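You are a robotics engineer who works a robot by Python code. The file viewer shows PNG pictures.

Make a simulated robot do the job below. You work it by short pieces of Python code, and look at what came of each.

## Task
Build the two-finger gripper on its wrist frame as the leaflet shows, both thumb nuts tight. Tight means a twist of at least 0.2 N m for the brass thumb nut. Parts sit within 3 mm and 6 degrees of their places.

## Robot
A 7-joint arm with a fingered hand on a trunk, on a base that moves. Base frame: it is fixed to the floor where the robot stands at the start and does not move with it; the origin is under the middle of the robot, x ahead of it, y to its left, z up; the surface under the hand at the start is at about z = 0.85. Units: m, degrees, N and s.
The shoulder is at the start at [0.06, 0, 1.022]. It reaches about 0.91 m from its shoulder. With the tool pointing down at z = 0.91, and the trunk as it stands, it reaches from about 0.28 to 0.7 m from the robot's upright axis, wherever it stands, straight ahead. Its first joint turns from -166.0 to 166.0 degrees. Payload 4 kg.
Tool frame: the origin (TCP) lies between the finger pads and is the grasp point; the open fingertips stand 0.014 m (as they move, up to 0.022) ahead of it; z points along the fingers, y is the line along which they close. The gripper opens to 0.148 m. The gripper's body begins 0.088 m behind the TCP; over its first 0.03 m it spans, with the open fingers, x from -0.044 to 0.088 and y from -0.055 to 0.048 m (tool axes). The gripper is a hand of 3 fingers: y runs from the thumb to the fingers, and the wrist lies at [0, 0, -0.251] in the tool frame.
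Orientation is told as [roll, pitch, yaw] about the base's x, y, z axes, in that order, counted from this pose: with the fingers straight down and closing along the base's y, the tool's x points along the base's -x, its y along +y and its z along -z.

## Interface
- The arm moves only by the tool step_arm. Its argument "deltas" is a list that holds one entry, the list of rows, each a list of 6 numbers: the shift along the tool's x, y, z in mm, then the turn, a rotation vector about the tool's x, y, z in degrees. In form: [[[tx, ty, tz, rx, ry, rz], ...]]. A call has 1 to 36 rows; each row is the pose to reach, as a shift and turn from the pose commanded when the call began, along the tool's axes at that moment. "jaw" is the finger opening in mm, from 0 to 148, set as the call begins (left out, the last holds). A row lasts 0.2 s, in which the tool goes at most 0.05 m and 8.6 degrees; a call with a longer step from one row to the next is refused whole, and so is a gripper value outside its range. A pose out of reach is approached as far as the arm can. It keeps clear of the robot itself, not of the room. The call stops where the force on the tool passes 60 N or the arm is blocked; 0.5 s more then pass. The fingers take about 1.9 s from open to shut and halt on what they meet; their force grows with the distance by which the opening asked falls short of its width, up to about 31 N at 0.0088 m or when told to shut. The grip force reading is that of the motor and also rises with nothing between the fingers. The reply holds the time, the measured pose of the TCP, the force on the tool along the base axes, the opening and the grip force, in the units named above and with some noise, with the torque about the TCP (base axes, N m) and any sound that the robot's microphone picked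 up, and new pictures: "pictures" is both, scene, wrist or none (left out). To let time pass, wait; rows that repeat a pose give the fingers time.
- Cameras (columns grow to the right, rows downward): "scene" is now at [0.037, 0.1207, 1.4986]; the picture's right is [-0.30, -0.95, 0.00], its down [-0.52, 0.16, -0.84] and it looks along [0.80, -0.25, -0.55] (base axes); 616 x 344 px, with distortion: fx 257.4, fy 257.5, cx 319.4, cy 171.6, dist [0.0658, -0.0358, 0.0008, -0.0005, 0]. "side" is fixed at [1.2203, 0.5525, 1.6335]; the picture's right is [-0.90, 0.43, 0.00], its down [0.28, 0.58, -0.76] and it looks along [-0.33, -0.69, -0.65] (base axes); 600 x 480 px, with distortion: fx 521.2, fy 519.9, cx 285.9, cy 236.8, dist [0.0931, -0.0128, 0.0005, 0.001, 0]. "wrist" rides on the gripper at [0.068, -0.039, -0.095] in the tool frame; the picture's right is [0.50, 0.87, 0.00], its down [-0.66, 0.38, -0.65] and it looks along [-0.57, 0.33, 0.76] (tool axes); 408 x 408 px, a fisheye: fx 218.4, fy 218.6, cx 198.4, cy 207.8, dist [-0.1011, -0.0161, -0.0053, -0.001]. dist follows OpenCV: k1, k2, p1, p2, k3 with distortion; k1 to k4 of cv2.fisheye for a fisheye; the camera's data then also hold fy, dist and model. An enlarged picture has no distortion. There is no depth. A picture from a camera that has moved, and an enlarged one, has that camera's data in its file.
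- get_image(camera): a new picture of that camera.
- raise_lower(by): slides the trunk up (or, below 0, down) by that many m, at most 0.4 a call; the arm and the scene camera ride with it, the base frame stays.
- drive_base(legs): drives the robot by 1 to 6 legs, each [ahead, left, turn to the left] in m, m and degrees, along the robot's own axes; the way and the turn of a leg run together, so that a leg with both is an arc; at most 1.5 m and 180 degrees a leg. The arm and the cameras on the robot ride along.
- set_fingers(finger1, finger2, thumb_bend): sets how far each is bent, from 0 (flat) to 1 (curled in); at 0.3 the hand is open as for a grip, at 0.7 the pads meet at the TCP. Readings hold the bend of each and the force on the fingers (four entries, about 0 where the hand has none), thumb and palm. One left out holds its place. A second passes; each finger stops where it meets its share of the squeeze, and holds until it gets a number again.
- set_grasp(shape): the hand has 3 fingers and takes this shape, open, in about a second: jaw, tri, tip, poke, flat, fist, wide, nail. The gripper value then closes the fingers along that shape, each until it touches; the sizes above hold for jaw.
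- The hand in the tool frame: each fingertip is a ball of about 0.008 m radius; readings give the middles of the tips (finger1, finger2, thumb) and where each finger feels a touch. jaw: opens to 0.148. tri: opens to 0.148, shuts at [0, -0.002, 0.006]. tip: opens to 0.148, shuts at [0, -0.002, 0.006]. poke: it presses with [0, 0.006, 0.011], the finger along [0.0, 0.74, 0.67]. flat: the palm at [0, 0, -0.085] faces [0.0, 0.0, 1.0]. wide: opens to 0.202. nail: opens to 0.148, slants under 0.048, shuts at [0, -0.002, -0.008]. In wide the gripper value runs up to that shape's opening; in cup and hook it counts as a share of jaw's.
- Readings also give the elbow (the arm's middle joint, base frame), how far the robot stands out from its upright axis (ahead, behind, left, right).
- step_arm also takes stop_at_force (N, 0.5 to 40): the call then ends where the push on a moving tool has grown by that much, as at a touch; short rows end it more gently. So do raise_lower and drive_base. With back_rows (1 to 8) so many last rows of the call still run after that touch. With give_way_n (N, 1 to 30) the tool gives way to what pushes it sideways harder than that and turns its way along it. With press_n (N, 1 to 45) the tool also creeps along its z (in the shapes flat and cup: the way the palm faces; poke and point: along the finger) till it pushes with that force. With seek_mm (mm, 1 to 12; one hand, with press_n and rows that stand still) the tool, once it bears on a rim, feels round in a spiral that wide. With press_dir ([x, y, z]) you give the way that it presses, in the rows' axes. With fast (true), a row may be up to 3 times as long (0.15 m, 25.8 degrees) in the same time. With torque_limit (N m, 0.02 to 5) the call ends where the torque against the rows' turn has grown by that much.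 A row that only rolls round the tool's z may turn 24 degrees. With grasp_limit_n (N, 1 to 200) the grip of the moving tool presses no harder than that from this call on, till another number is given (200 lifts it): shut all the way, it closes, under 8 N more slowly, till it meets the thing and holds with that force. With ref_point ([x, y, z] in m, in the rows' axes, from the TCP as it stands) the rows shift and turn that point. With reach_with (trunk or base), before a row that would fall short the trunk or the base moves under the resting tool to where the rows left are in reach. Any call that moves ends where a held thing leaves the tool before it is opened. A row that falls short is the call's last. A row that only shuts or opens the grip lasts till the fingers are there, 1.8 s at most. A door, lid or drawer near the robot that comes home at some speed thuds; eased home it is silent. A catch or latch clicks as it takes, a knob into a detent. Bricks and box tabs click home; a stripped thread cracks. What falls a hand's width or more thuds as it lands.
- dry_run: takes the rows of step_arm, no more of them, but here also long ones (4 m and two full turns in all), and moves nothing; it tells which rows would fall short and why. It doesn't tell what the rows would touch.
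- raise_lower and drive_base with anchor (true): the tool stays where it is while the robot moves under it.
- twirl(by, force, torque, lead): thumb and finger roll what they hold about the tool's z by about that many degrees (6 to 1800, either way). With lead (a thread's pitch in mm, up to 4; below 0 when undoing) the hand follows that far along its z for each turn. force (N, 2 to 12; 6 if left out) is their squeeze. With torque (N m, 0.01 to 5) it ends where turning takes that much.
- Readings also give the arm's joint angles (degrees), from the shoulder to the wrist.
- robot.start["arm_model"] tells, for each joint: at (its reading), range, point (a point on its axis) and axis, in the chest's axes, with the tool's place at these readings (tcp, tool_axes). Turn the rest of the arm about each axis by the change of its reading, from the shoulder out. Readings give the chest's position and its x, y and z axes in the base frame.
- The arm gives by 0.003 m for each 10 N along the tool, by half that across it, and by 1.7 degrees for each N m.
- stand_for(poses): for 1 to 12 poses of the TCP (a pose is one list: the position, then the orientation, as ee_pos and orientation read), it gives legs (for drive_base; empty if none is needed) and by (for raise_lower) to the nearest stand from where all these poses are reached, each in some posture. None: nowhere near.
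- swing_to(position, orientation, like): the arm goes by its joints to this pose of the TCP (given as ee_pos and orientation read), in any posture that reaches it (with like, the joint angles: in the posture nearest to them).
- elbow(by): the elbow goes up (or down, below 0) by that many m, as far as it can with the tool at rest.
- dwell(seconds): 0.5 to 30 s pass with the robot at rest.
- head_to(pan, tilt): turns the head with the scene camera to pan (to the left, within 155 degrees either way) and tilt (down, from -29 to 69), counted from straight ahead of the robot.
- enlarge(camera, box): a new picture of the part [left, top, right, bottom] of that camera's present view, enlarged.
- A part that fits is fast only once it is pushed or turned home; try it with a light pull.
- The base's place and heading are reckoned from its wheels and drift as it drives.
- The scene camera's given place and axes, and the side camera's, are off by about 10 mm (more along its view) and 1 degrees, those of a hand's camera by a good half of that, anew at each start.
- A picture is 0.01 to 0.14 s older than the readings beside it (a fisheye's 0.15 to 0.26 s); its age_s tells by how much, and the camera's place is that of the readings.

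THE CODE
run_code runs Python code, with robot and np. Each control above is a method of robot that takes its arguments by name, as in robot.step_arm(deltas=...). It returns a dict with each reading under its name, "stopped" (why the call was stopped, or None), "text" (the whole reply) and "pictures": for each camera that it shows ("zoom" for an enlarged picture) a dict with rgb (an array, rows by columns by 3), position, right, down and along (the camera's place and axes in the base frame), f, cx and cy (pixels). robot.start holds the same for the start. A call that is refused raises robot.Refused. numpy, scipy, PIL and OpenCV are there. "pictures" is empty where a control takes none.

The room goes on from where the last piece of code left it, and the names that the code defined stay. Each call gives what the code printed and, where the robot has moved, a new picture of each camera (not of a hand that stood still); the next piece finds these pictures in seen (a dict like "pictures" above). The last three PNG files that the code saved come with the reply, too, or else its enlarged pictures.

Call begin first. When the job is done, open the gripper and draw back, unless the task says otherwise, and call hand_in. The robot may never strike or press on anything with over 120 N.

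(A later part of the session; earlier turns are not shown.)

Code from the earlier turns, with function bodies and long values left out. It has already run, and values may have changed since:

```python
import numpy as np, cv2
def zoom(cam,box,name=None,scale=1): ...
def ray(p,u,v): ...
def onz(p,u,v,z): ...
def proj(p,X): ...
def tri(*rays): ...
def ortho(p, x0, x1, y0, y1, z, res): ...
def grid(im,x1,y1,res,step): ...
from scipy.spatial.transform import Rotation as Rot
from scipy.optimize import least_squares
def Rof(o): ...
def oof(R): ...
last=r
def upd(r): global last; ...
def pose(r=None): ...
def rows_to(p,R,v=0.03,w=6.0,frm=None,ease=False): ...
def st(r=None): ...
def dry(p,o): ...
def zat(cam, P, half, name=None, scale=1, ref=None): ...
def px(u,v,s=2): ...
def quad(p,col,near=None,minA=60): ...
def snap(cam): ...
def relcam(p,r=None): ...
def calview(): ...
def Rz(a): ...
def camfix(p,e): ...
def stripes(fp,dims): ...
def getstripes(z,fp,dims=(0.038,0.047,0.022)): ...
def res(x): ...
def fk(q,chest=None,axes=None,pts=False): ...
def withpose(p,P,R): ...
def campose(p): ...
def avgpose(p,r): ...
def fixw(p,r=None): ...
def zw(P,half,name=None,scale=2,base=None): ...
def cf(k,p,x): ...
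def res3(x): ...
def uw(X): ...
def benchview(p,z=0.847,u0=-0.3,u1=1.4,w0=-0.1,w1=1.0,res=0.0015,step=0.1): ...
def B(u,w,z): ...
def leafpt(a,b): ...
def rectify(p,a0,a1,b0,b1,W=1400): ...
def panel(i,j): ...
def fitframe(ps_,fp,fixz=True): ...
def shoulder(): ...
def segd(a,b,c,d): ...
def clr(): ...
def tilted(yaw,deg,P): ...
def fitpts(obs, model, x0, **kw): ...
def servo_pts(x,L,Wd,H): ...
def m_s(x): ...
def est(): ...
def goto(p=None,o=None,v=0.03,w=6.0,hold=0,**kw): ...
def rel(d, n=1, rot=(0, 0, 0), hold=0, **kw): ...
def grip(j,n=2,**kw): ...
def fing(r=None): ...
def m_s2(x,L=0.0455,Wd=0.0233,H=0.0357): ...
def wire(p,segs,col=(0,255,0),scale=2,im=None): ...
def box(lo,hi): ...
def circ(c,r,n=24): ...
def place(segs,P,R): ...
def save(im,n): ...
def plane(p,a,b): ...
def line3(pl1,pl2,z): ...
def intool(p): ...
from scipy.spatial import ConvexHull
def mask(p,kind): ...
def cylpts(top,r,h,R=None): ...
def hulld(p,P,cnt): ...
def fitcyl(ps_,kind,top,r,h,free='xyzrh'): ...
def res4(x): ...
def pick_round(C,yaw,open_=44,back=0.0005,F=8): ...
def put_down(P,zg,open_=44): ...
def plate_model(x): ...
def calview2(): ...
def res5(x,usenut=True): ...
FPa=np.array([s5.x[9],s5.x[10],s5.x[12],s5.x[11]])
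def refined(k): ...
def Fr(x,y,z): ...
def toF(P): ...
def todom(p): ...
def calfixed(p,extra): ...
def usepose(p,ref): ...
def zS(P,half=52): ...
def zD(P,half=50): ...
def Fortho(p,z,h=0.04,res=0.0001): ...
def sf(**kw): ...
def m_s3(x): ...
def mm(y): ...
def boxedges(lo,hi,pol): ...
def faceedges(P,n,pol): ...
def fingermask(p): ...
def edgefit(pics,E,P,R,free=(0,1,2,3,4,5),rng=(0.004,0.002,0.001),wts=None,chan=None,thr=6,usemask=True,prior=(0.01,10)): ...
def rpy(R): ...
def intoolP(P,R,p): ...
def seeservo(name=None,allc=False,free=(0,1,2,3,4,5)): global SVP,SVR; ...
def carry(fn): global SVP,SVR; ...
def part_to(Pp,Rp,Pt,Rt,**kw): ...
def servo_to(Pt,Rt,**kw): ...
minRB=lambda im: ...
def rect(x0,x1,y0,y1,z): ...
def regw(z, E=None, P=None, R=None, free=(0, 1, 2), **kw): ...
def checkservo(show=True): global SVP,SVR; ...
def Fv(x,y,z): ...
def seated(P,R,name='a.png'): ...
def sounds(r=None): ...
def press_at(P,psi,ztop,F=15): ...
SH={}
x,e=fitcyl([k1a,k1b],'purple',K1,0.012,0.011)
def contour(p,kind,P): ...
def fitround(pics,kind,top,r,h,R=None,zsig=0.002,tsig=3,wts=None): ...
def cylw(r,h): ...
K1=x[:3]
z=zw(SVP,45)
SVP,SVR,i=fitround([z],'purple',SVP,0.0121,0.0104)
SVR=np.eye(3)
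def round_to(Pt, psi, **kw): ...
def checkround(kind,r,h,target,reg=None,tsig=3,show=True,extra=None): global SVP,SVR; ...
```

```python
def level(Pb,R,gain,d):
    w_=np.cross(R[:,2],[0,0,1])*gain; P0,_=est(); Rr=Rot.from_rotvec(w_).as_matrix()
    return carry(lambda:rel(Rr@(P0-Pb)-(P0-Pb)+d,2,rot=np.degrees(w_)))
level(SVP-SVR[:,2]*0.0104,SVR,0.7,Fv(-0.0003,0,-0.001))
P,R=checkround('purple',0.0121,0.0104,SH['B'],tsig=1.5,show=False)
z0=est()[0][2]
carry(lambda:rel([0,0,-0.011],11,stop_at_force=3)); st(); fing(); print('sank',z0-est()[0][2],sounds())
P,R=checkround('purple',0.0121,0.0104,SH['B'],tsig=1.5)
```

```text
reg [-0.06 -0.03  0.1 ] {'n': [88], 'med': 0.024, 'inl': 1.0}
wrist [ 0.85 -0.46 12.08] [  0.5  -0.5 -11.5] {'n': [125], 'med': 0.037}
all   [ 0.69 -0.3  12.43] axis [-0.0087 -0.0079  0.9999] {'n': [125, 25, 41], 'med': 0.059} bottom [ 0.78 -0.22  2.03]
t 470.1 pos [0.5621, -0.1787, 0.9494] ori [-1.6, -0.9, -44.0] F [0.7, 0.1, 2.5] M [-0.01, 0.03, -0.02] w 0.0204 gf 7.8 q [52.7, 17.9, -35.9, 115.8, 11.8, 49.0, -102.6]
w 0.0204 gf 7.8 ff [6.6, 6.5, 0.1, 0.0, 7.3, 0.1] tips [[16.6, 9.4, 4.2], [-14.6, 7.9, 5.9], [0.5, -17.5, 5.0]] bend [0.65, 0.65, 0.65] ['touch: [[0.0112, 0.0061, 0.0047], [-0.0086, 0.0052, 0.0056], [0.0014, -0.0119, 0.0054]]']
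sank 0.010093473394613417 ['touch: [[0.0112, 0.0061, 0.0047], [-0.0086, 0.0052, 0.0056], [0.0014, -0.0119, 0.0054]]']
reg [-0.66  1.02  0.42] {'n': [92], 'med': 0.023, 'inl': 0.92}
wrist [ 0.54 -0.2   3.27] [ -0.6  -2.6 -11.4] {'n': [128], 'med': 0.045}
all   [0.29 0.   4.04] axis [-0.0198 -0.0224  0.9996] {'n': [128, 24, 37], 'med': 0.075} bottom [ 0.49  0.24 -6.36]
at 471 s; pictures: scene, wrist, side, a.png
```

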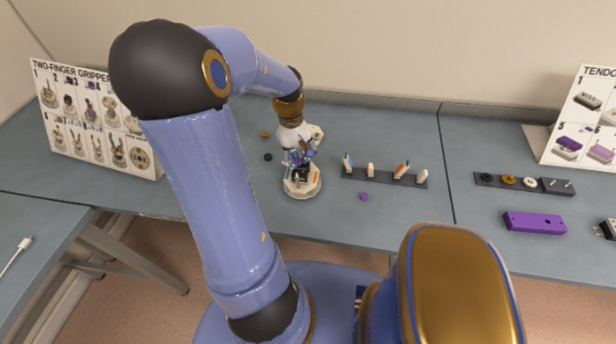

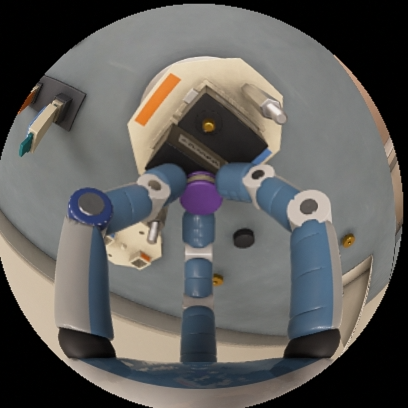

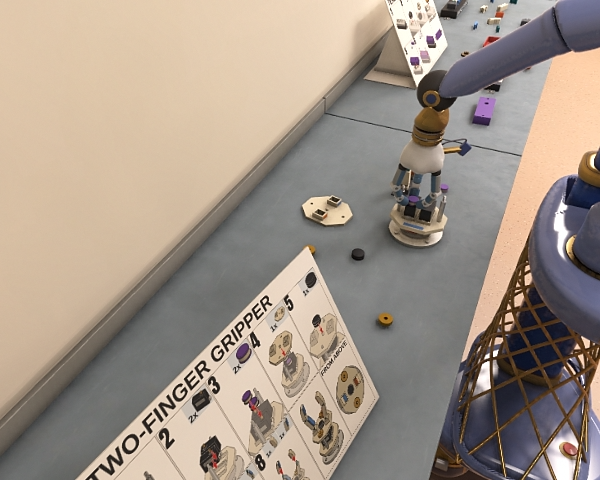

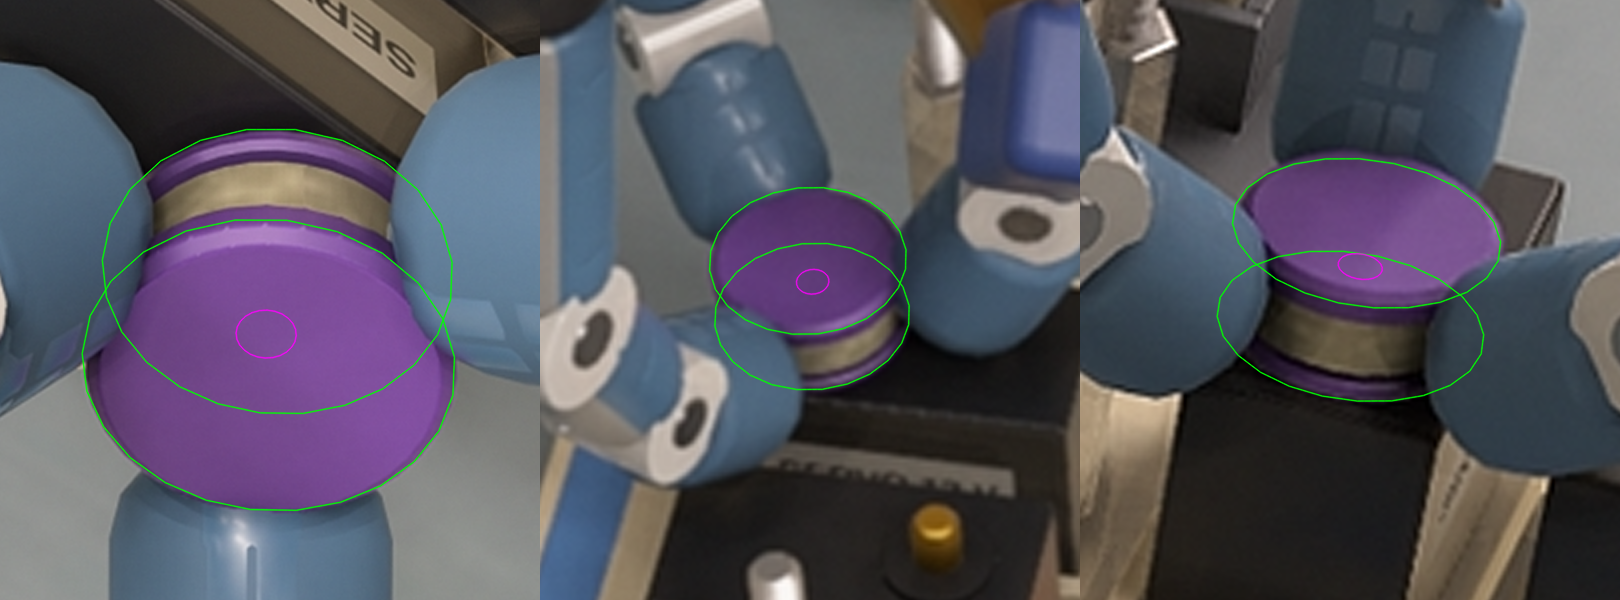

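```python
grip(38,4); rel([0,0,0.035],4)
grip(3,5,grasp_limit_n=8); grip(3,4); fing()
press_at(SH['B'],-44,FPa[2]+0.0485)
upd(robot.dwell(seconds=0.5))
b=zD(SH['B']); save(cv2.resize(b['rgb'],None,fx=2,fy=2,interpolation=cv2.INTER_CUBIC),'a.png')
```

```text
w 0.0022 gf 0.3 ff [0.0, 0.1, 0.0, 0.1, 0.0, 0.1] tips [[8.7, 4.2, 5.6], [-7.9, 4.5, 6.1], [1.1, -8.1, 6.3]] bend [0.69, 0.69, 0.7] ['mean force: [-0.2, 0.2, -0.09]']
STOPPED: stopped in row 4: the force on the tool changed by as much as was asked; the commanded pose now lies on the row's line, as far along as the tool got
touch z 0.048068924243231725 ['touch: [[0.0072, 0.0036, 0.0147], [-0.007, 0.0051, 0.0149], -]', "stopped in row 4: the force on the tool changed by as much as was asked; the commanded pose now lies on the row's line, as far along as the tool got"]
pressed 0.00020401697133443086 [-1.5, 0.0, 16.0] ['mean force: [0.16, 0.24, 14.14]', 'touch: [[0.0068, 0.0032, 0.015], [-0.0073, 0.0017, 0.0145], -]']
w 0.0022 gf 0.0 ff [6.9, 8.4, 0.0, 0.1, 0.1, 0.1] tips [[6.9, 5.3, 5.7], [-7.9, 4.5, 6.1], [0.3, -10.2, 6.0]] bend [0.69, 0.7, 0.7] ['mean force: [0.16, 0.24, 14.14]', 'touch: [[0.0068, 0.0032, 0.015], [-0.0073, 0.0017, 0.0145], -]']
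at 486 s; pictures: scene, wrist, side, a.png
```

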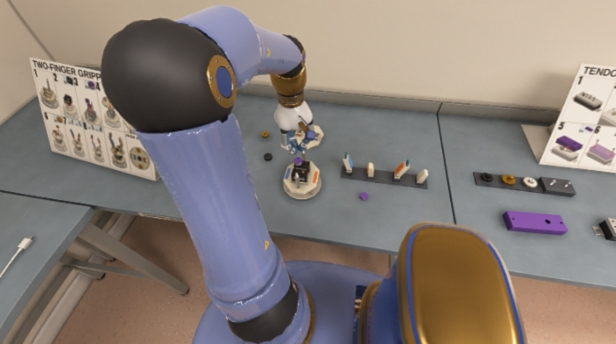

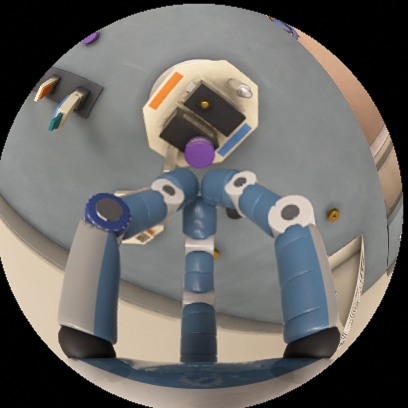

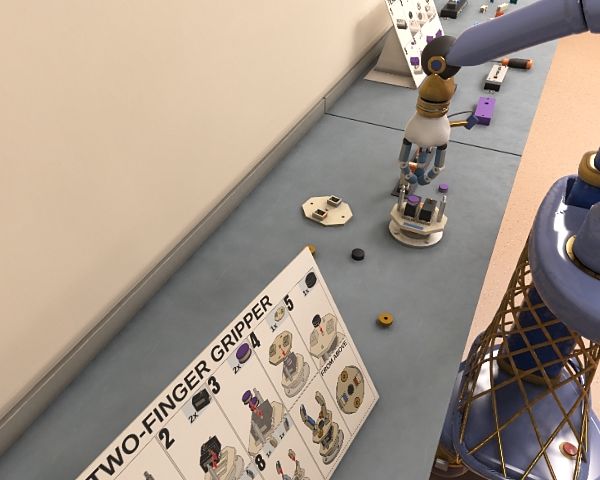

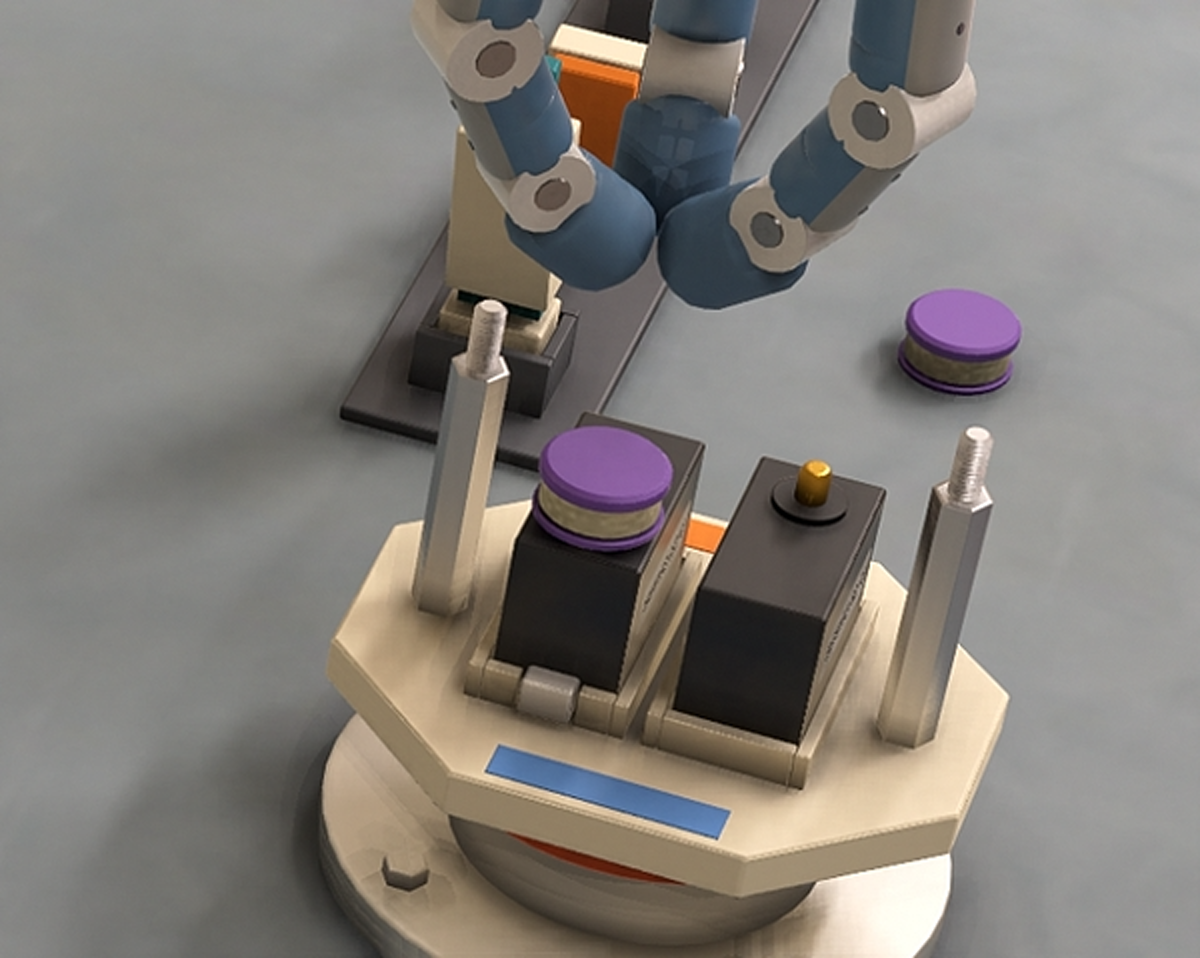

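```python
K2=B(0.128,0.455,0.861)
grip(42,3); rel([0,0,0.02],2)
goto(B(0.20,0.44,1.02),[0,0,-120]); goto(B(0.128,0.45,0.98),[0,0,-142]); clr()
goto(B(0.128,0.453,0.905),[0,0,-142],v=0.012,stop_at_force=3); upd(robot.dwell(seconds=0.5))
k=zw(K2,40); x,e=fitcyl([k],'purple',K2,0.0121,0.0104,'xy'); print(x,uw(x[:3]),e)
if np.linalg.norm(x[:3]-K2)<0.008:
    K2=x[:3]; zg=pick_round(K2,-142,42)
    SVP,SVR=np.r_[est()[0][:2],0.8612],np.eye(3)
    z0_=zw(SVP,45); SVP,SVR,i=fitround([z0_],'purple',SVP,0.0121,0.0104,tsig=0.3,zsig=0.0005); print(SVP-z0_['tcp'],i)
    carry(lambda:rel([0,0,0.02],4)); upd(robot.dwell(seconds=0.5)); fing()
    z=zw(SVP,45); save(np.hstack([z0_['rgb'],z['rgb']]),'a.png')
```

```text
tcp [0.1284 0.4513 0.9789] elbow [0.3186 0.2293 1.3784] wrist [0.1302 0.4522 1.2299] fore-leaf 0.592 upper-leaf 0.595 hand-leaf 0.625 reach 0.426 [68.2, 19.7, -54.9, 112.9, 18.8, 57.0, -41.9]
[ 0.3774 -0.2758  0.861   0.0121  0.0104] [0.1253 0.4504 0.861 ] 0.286906491440476
STOPPED: stopped in row 7: the force on the tool changed by as much as was asked; the commanded pose now lies on the row's line, as far along as the tool got
t 499.1 pos [0.3778, -0.2785, 0.8643] ori [0.1, -0.2, -142.2] F [1.2, -0.1, 1.0] M [-0.04, 0.02, 0.01] w 0.0434 gf 0.0 q [79.6, 32.2, -43.1, 118.9, 33.4, 41.2, -53.8]
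w 0.0217 gf 5.7 ff [4.7, 4.8, 0.0, 0.0, 4.7, 0.0] tips [[16.0, 9.9, 5.0], [-14.2, 7.7, 6.9], [-0.7, -17.8, 4.6]] bend [0.64, 0.66, 0.64] ['mean force: [-0.07, -0.18, -0.04]', 'touch: [[0.0111, 0.0066, 0.0049], [-0.0093, 0.0049, 0.0057], [0.0006, -0.0118, 0.0049]]']
[ 0.0012  0.0005 -0.0044] {'n': [118], 'med': 0.031}
w 0.0221 gf 5.9 ff [4.5, 4.2, 0.1, 0.0, 5.0, 0.0] tips [[17.0, 8.3, 5.1], [-14.2, 7.7, 6.9], [-0.7, -17.8, 4.6]] bend [0.64, 0.66, 0.64] ['mean force: [-0.45, -0.07, -0.01]', 'touch: [[0.0115, 0.0064, 0.005], [-0.0085, 0.0054, 0.0063], [0.0012, -0.0121, 0.0045]]']
at 503 s; pictures: scene, wrist, side, a.png
```

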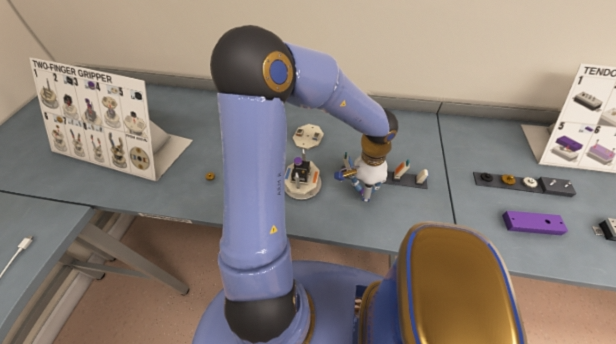

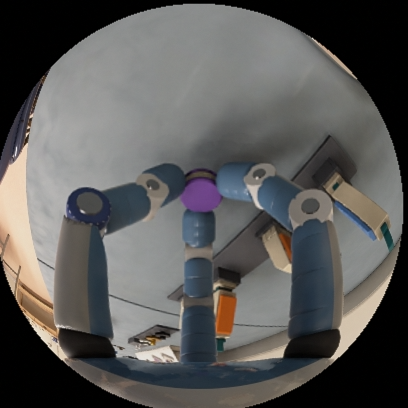

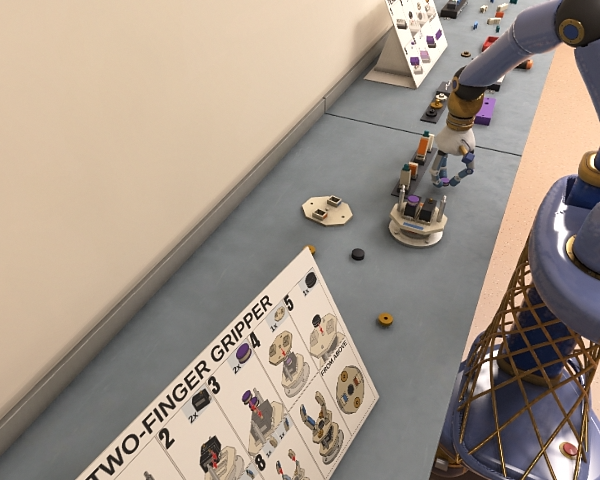

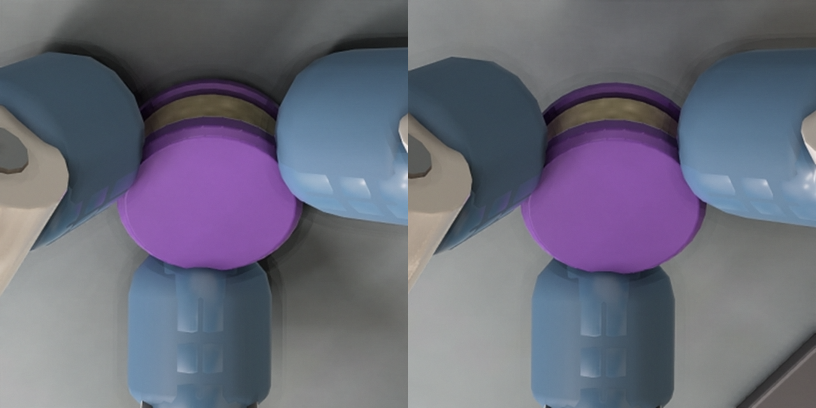

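```python
carry(lambda:rel([0,0,0.125],7))
round_to(SH['A']+[0,0,0.055],-104,v=0.02); clr()
round_to(SH['A']+[0,0,0.018],-104,v=0.008,stop_at_force=3)
P,R=checkround('purple',0.0121,0.0104,SH['A'],tsig=1.5)
```

```text
tcp [0.3072 0.4541 1.0029] elbow [0.3205 0.1606 1.3985] wrist [0.3066 0.4534 1.2539] fore-leaf 0.472 upper-leaf 0.626 hand-leaf 0.450 reach 0.405 [47.8, 7.2, -42.8, 117.5, 6.0, 57.2, -41.1]
reg [-0.52  0.91  0.85] {'n': [76], 'med': 0.114, 'inl': 0.99}
wrist [-0.86  0.36 16.92] [0.4 0.1 0.5] {'n': [125], 'med': 0.038}
all   [-0.85  0.46 16.84] axis [0.0088 0.0251 0.9996] {'n': [125, 53, 14], 'med': 0.067} bottom [-0.94  0.2   6.44]
at 510 s; pictures: scene, wrist, side, a.png
```

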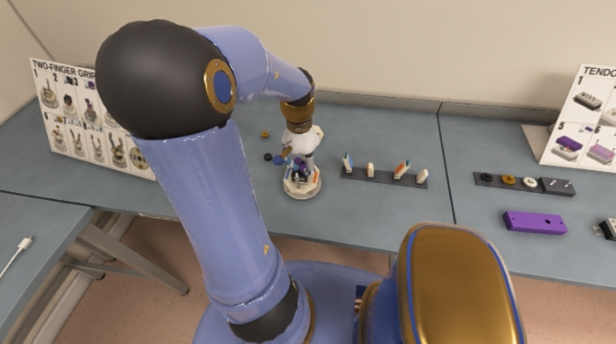

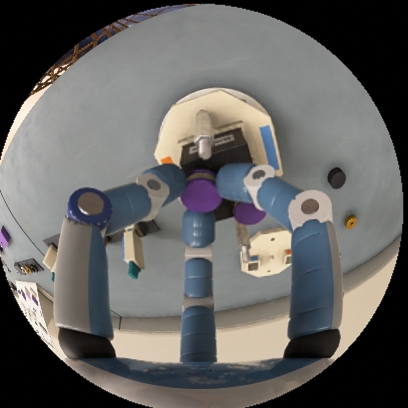

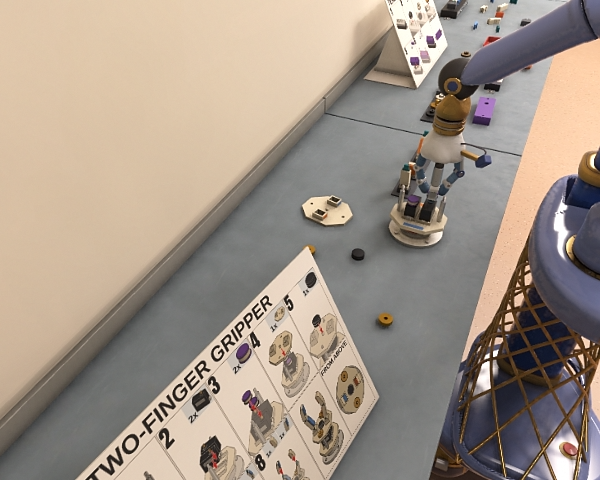

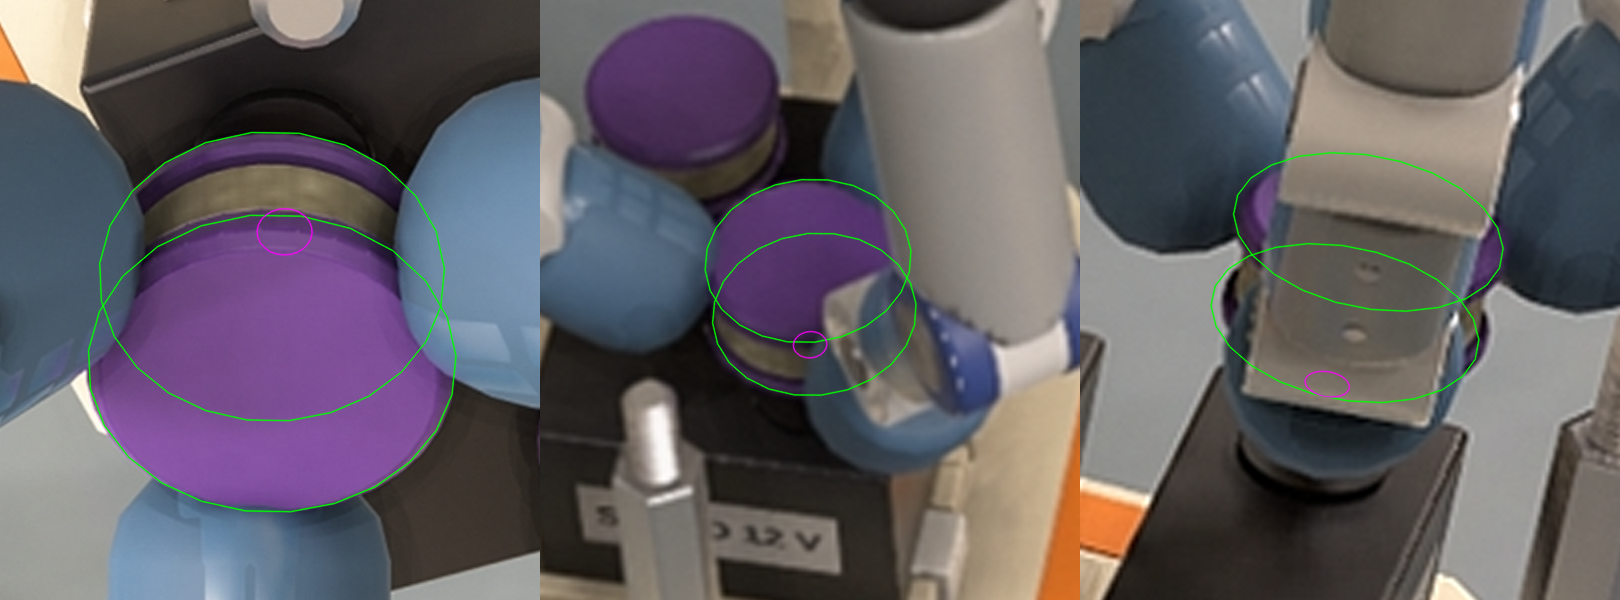

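```python
carry(lambda:rel(Fv(0.0009,-0.0006,-0.004),3))
P,R=checkround('purple',0.0121,0.0104,SH['A'],tsig=1.5,show=False)
e=toF(P)-toF(SH['A'])
if np.hypot(e[0],e[1])<0.0009:
    z0=est()[0][2]
    carry(lambda:rel(Fv(-e[0]*0.5,-e[1]*0.5,-0.0115),11,stop_at_force=3)); st(); fing(); print('sank',z0-est()[0][2],sounds())
    P,R=checkround('purple',0.0121,0.0104,SH['A'],tsig=1.5)
```

```text
reg [-0.28  0.53  0.92] {'n': [70], 'med': 0.119, 'inl': 1.0}
wrist [ 0.69 -0.46 13.32] [-1.4  0.6  0.5] {'n': [125], 'med': 0.037}
all   [ 0.72 -0.39 13.41] axis [0.0107 0.0279 0.9996] {'n': [125, 30, 14], 'med': 0.051} bottom [ 0.61 -0.68  3.01]
t 513.9 pos [0.5222, -0.1656, 0.9492] ori [-0.4, 0.0, -104.0] F [-0.3, -0.8, 1.6] M [0.0, -0.01, 0.0] w 0.022 gf 5.4 q [50.6, 13.5, -41.4, 122.0, 11.7, 48.6, -46.7]
w 0.022 gf 5.4 ff [5.0, 4.0, 0.0, 0.0, 5.3, 0.0] tips [[16.9, 8.9, 4.5], [-13.7, 8.6, 5.9], [-0.5, -17.5, 5.3]] bend [0.64, 0.66, 0.64] ['touch: [[0.0118, 0.005, 0.0052], [-0.0088, 0.0046, 0.0044], [0.0011, -0.0121, 0.0043]]']
sank 0.011088176435107955 ['touch: [[0.0118, 0.005, 0.0052], [-0.0088, 0.0046, 0.0044], [0.0011, -0.0121, 0.0043]]']
reg [-0.59  0.5   0.76] {'n': [71], 'med': 0.081, 'inl': 0.87}
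wrist [ 0.47 -0.45  2.41] [-1.6  0.6  0.5] {'n': [96], 'med': 0.05}
all   [1.19 1.53 3.18] axis [0.0863 0.2252 0.9705] {'n': [96, 34, 14], 'med': 0.102} bottom [ 0.29 -0.81 -6.91]
at 514 s; pictures: scene, wrist, side, a.png
```

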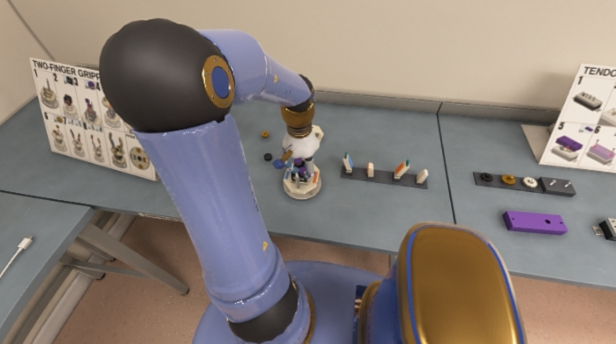

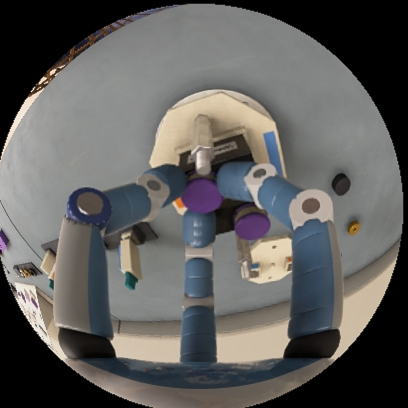

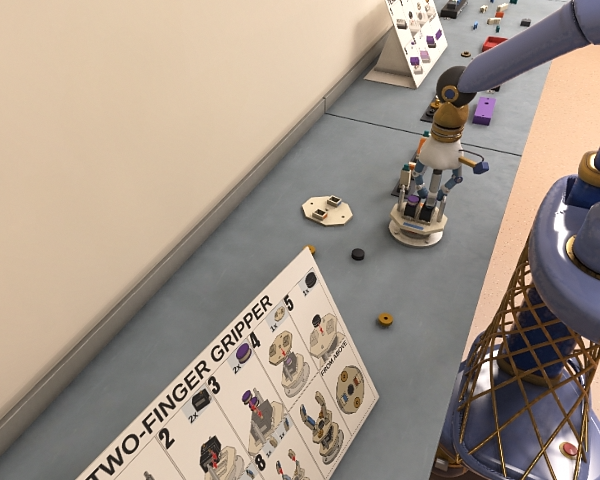

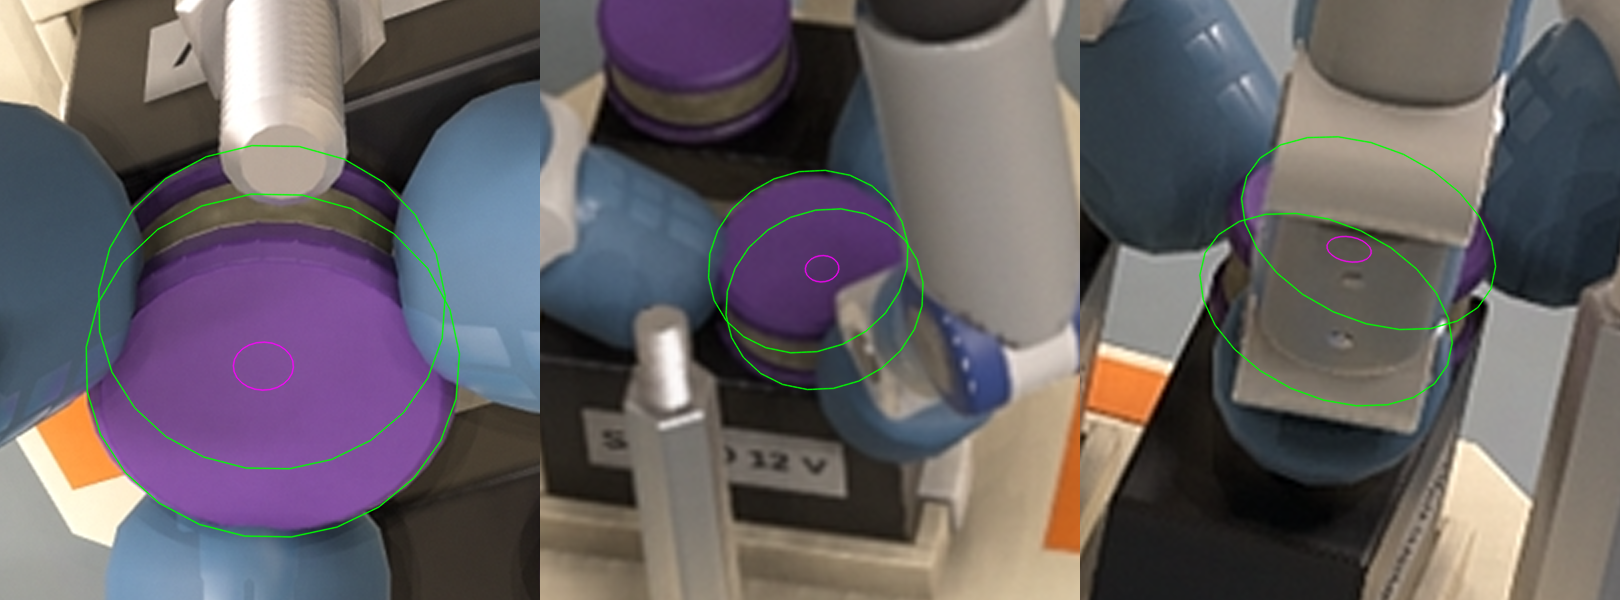

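```python
grip(38,4); rel([0,0,0.035],4)
grip(3,5,grasp_limit_n=8); grip(3,4)
press_at(SH['A'],-104,FPa[2]+0.0485)
goto(Fr(0,0,0.12),[0,0,-130],jaw=120); grip(120,4)
z=regw(zw(FPa[:3]+[0,0,0.03],60)); a=zS(FPa[:3]+[0,0,0.03]); b=zD(FPa[:3]+[0,0,0.03])
im=None
for k in 'AB':
    P,R,i=fitround([z,a,b],'purple',SH[k]+[0,0,0.0035],0.0121,0.0104,tsig=2); print(k,toF(P)*1000,R[:,2],i)
save(cv2.resize(z['rgb'],None,fx=2,fy=2,interpolation=cv2.INTER_CUBIC),'a.png'); save(cv2.resize(b['rgb'],None,fx=2,fy=2,interpolation=cv2.INTER_CUBIC),'b.png')
```

```text
STOPPED: stopped in row 5: the force on the tool changed by as much as was asked; the commanded pose now lies on the row's line, as far along as the tool got
touch z 0.04939951743435056 ['touch: [[0.0071, 0.0015, 0.0147], -, [-0.0009, -0.0094, 0.0143]]', 'heard: snap', "stopped in row 5: the force on the tool changed by as much as was asked; the commanded pose now lies on the row's line, as far along as the tool got"]
pressed -0.0016349358642328005 [-3.8, 0.7, 14.0] ['mean force: [-2.56, 0.74, 13.54]', 'touch: [-, -, [-0.0006, -0.0057, 0.01]]']
w 0.0059 gf 7.7 ff [0.1, 0.0, 0.0, 0.0, 15.7, 0.0] tips [[5.9, 3.1, 4.7], [-6.3, 3.3, 4.2], [0.1, -8.0, 4.7]] bend [0.71, 0.71, 0.68] ['mean force: [-2.56, 0.74, 13.54]', 'touch: [-, -, [-0.0006, -0.0057, 0.01]]']
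STOPPED: stopped in row 3: the held thing left the tool; the commanded pose is now the measured one
reg [-0.44  0.83  0.8 ] {'n': [119], 'med': 0.079, 'inl': 1.0}
A [-11.0126  17.1455  48.2267] [-0.0368  0.002   0.9993] {'n': [122, 51, 87], 'med': 0.189}
B [ 11.2774 -16.7268  48.2316] [0.0024 0.0374 0.9993] {'n': [121, 15, 89], 'med': 0.14}
at 531 s; pictures: scene, wrist, side, a.png, b.png
```

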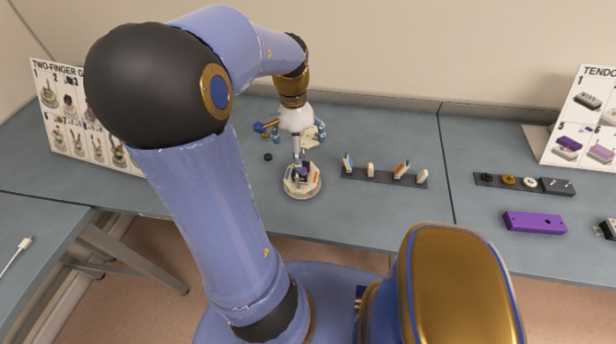

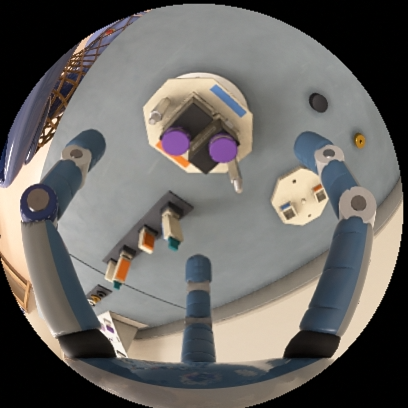

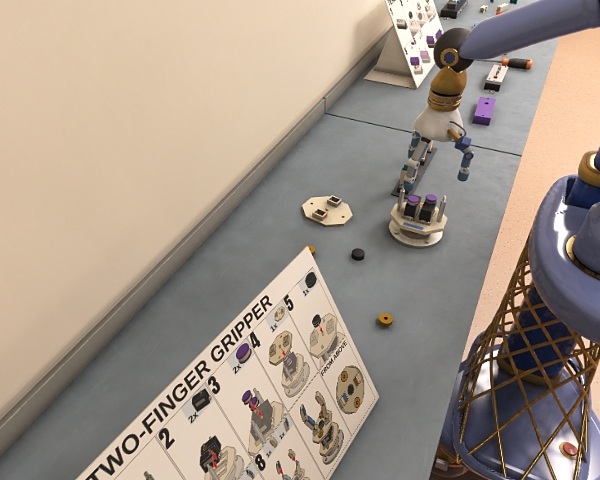

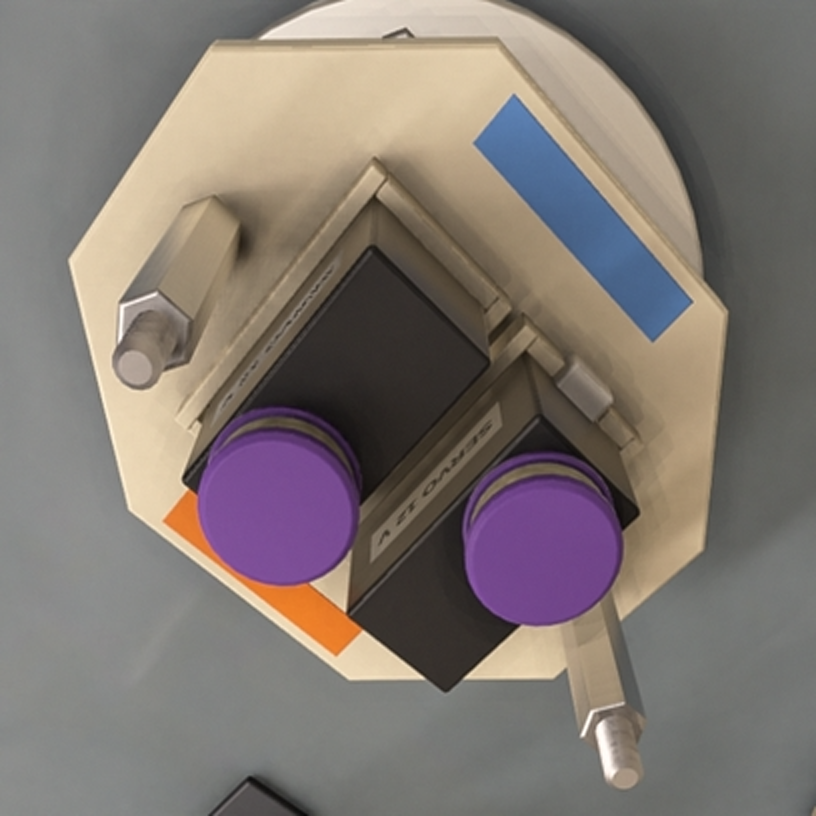

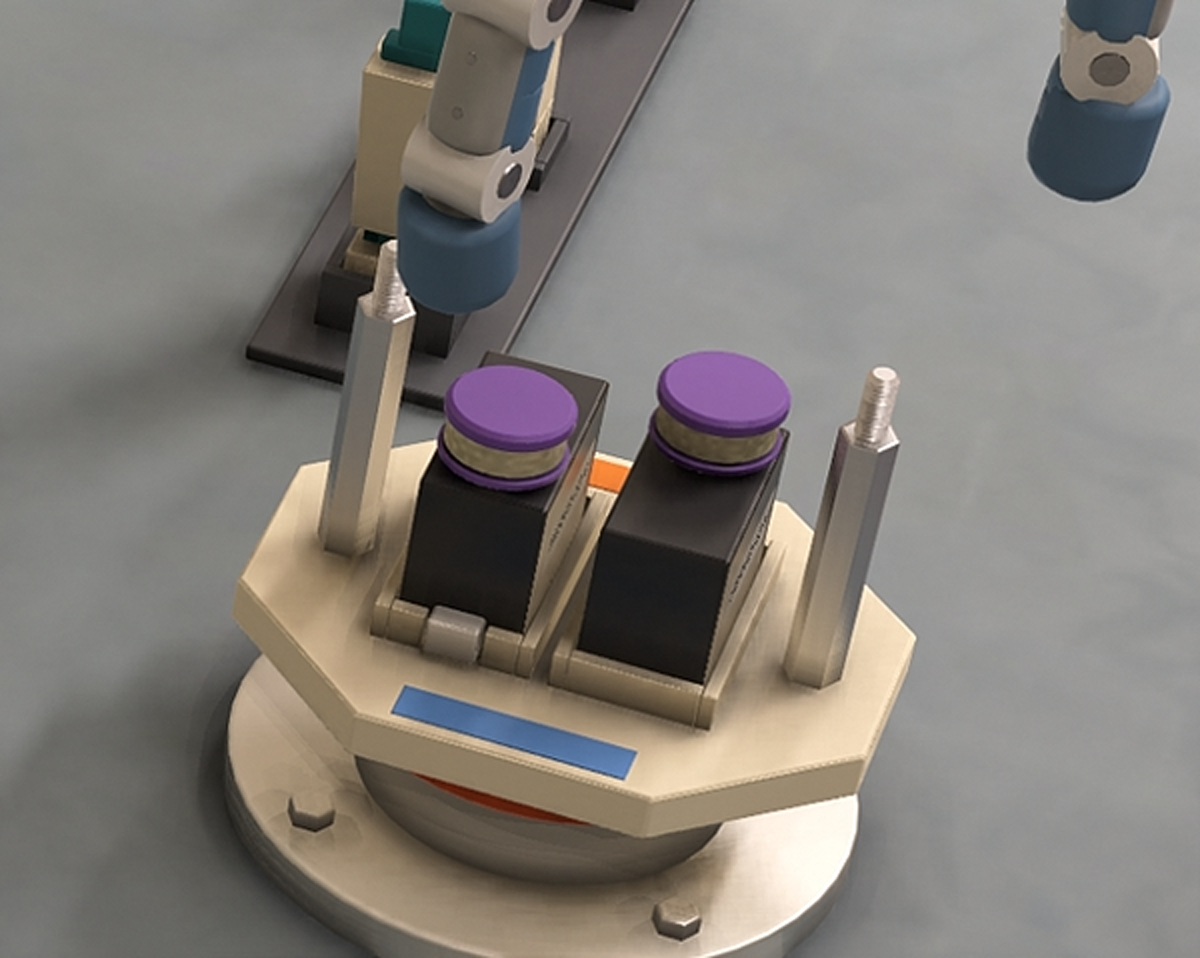

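```python
def upd(r):
    global last
    last=r
    if r.get('stopped'): print('STOPPED:',r['stopped'][:70])
    for l in r['text'].split('\n'):
        if l.startswith('heard'): print('>>>',l,'at',r['time_s'])
    return r
def pulltest(C,psi,ztcp,open_=40,F=8,pull=2.0,dist=0.003):
    goto([C[0],C[1],ztcp+0.04],[0,0,psi],jaw=open_); grip(open_,4)
    goto([C[0],C[1],ztcp],[0,0,psi],v=0.006,stop_at_force=2)
    grip(0,8,grasp_limit_n=F); upd(robot.dwell(seconds=1)); f0=np.array(last['mean force']); fing()
    b0=zD(C); z0=est()[0][2]
    rel([0,0,dist],6,stop_at_force=pull); upd(robot.dwell(seconds=1)); print('pull force',np.array(last['mean force'])-f0,'rise',est()[0][2]-z0); fing()
    b1=zD(C); save(np.hstack([b0['rgb'],b1['rgb']]),'a.png')
pulltest(SH['B'],-44,FPa[2]+0.053)
```

```text
w 0.019 gf 8.3 ff [6.6, 6.9, 0.1, 0.0, 7.9, 0.0] tips [[14.6, 8.7, 6.3], [-15.5, 9.0, 5.4], [-0.1, -17.2, 6.0]] bend [0.65, 0.65, 0.65] ['mean force: [-0.34, -0.42, -0.17]', 'touch: [[0.0111, 0.0052, 0.0059], [-0.0111, 0.0055, 0.0062], [-0.0002, -0.0116, 0.0056]]']
pull force [ 0.05  0.09 -0.6 ] rise 0.003041271695083392
w 0.0193 gf 7.9 ff [6.8, 7.3, 0.0, 0.0, 8.5, 0.0] tips [[16.9, 8.1, 5.6], [-15.0, 9.3, 4.2], [-0.1, -17.2, 6.0]] bend [0.65, 0.65, 0.65] ['mean force: [-0.29, -0.33, -0.77]', 'touch: [[0.0115, 0.0049, 0.0065], [-0.0118, 0.0067, 0.0049], [0.0008, -0.0119, 0.0064]]']
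at 543 s; pictures: scene, wrist, side, a.png
```

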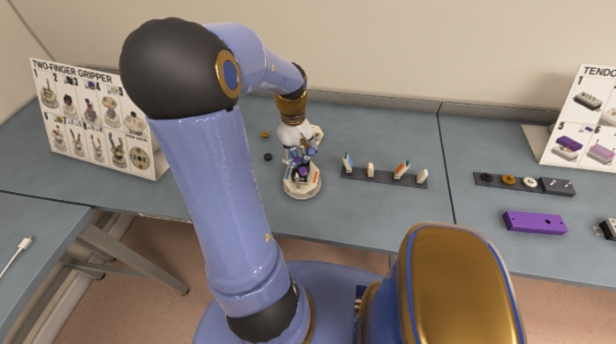

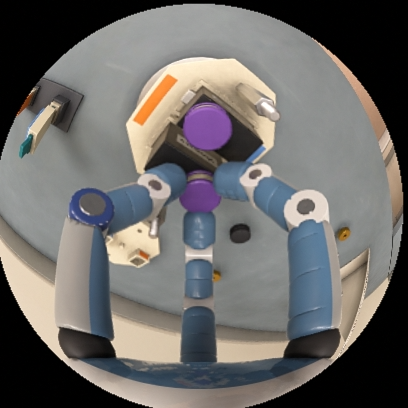

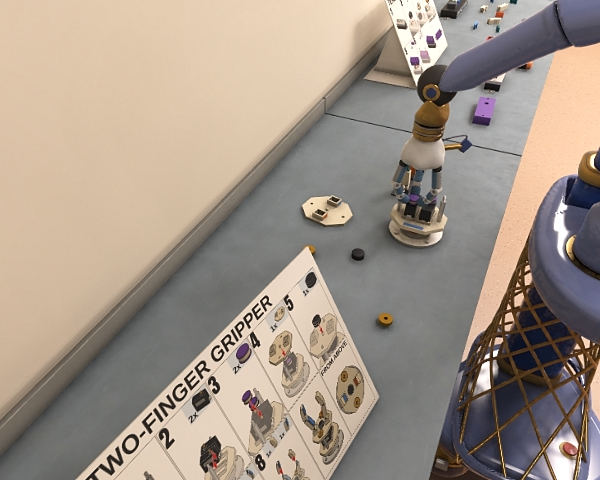

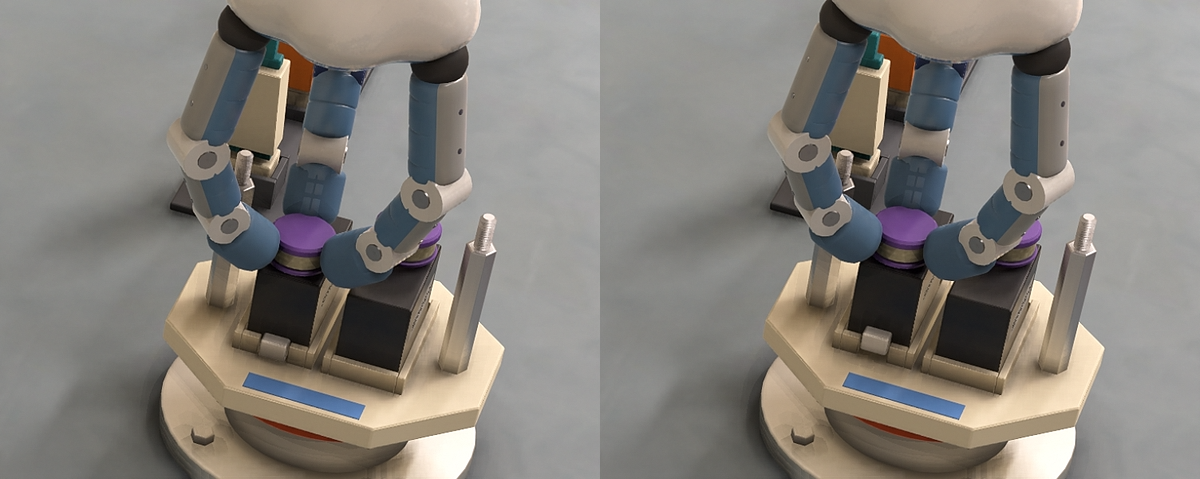

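```python
rel([0,0,-0.006],8,stop_at_force=3); st(); fing()
grip(40,4); rel([0,0,0.06],5); upd(robot.dwell(seconds=0.5))
z=regw(zw(FPa[:3]+[0,0,0.03],70)); a=zS(FPa[:3]+[0,0,0.03]); b=zD(FPa[:3]+[0,0,0.03])
for k in 'AB':
    P,R,i=fitround([z,a,b],'purple',SH[k]+[0,0,0.0035],0.0121,0.0104,tsig=1); print(k,toF(P)*1000,R[:,2],i)
save(cv2.resize(b['rgb'],None,fx=2,fy=2,interpolation=cv2.INTER_CUBIC),'b.png')
```

```text
STOPPED: stopped in row 8: the force on the tool changed by as much as was aske
t 545.1 pos [0.5607, -0.178, 0.9525] ori [0.3, -0.2, -44.1] F [0.2, 0.4, 1.1] M [0.0, -0.01, 0.06] w 0.0194 gf 7.9 q [58.4, 17.2, -30.8, 115.1, 11.8, 50.4, -103.2]
w 0.0194 gf 7.9 ff [6.7, 7.3, 0.0, 0.1, 8.6, 0.1] tips [[15.2, 8.1, 5.3], [-16.1, 9.0, 4.4], [-0.1, -17.2, 6.0]] bend [0.65, 0.65, 0.65] ['touch: [[0.0111, 0.0048, 0.0058], [-0.0116, 0.0061, 0.0052], [0.0001, -0.0115, 0.0062]]']
reg [-0.37  0.08  0.72] {'n': [140], 'med': 0.049, 'inl': 1.0}
A [-10.7326  17.0783  48.5587] [-0.0133  0.0006  0.9999] {'n': [110, 80, 88], 'med': 0.248}
B [ 11.2704 -17.0797  48.0712] [-0.0001  0.0379  0.9993] {'n': [90, 72, 89], 'med': 0.21}
at 549 s; pictures: scene, wrist, side, b.png
```

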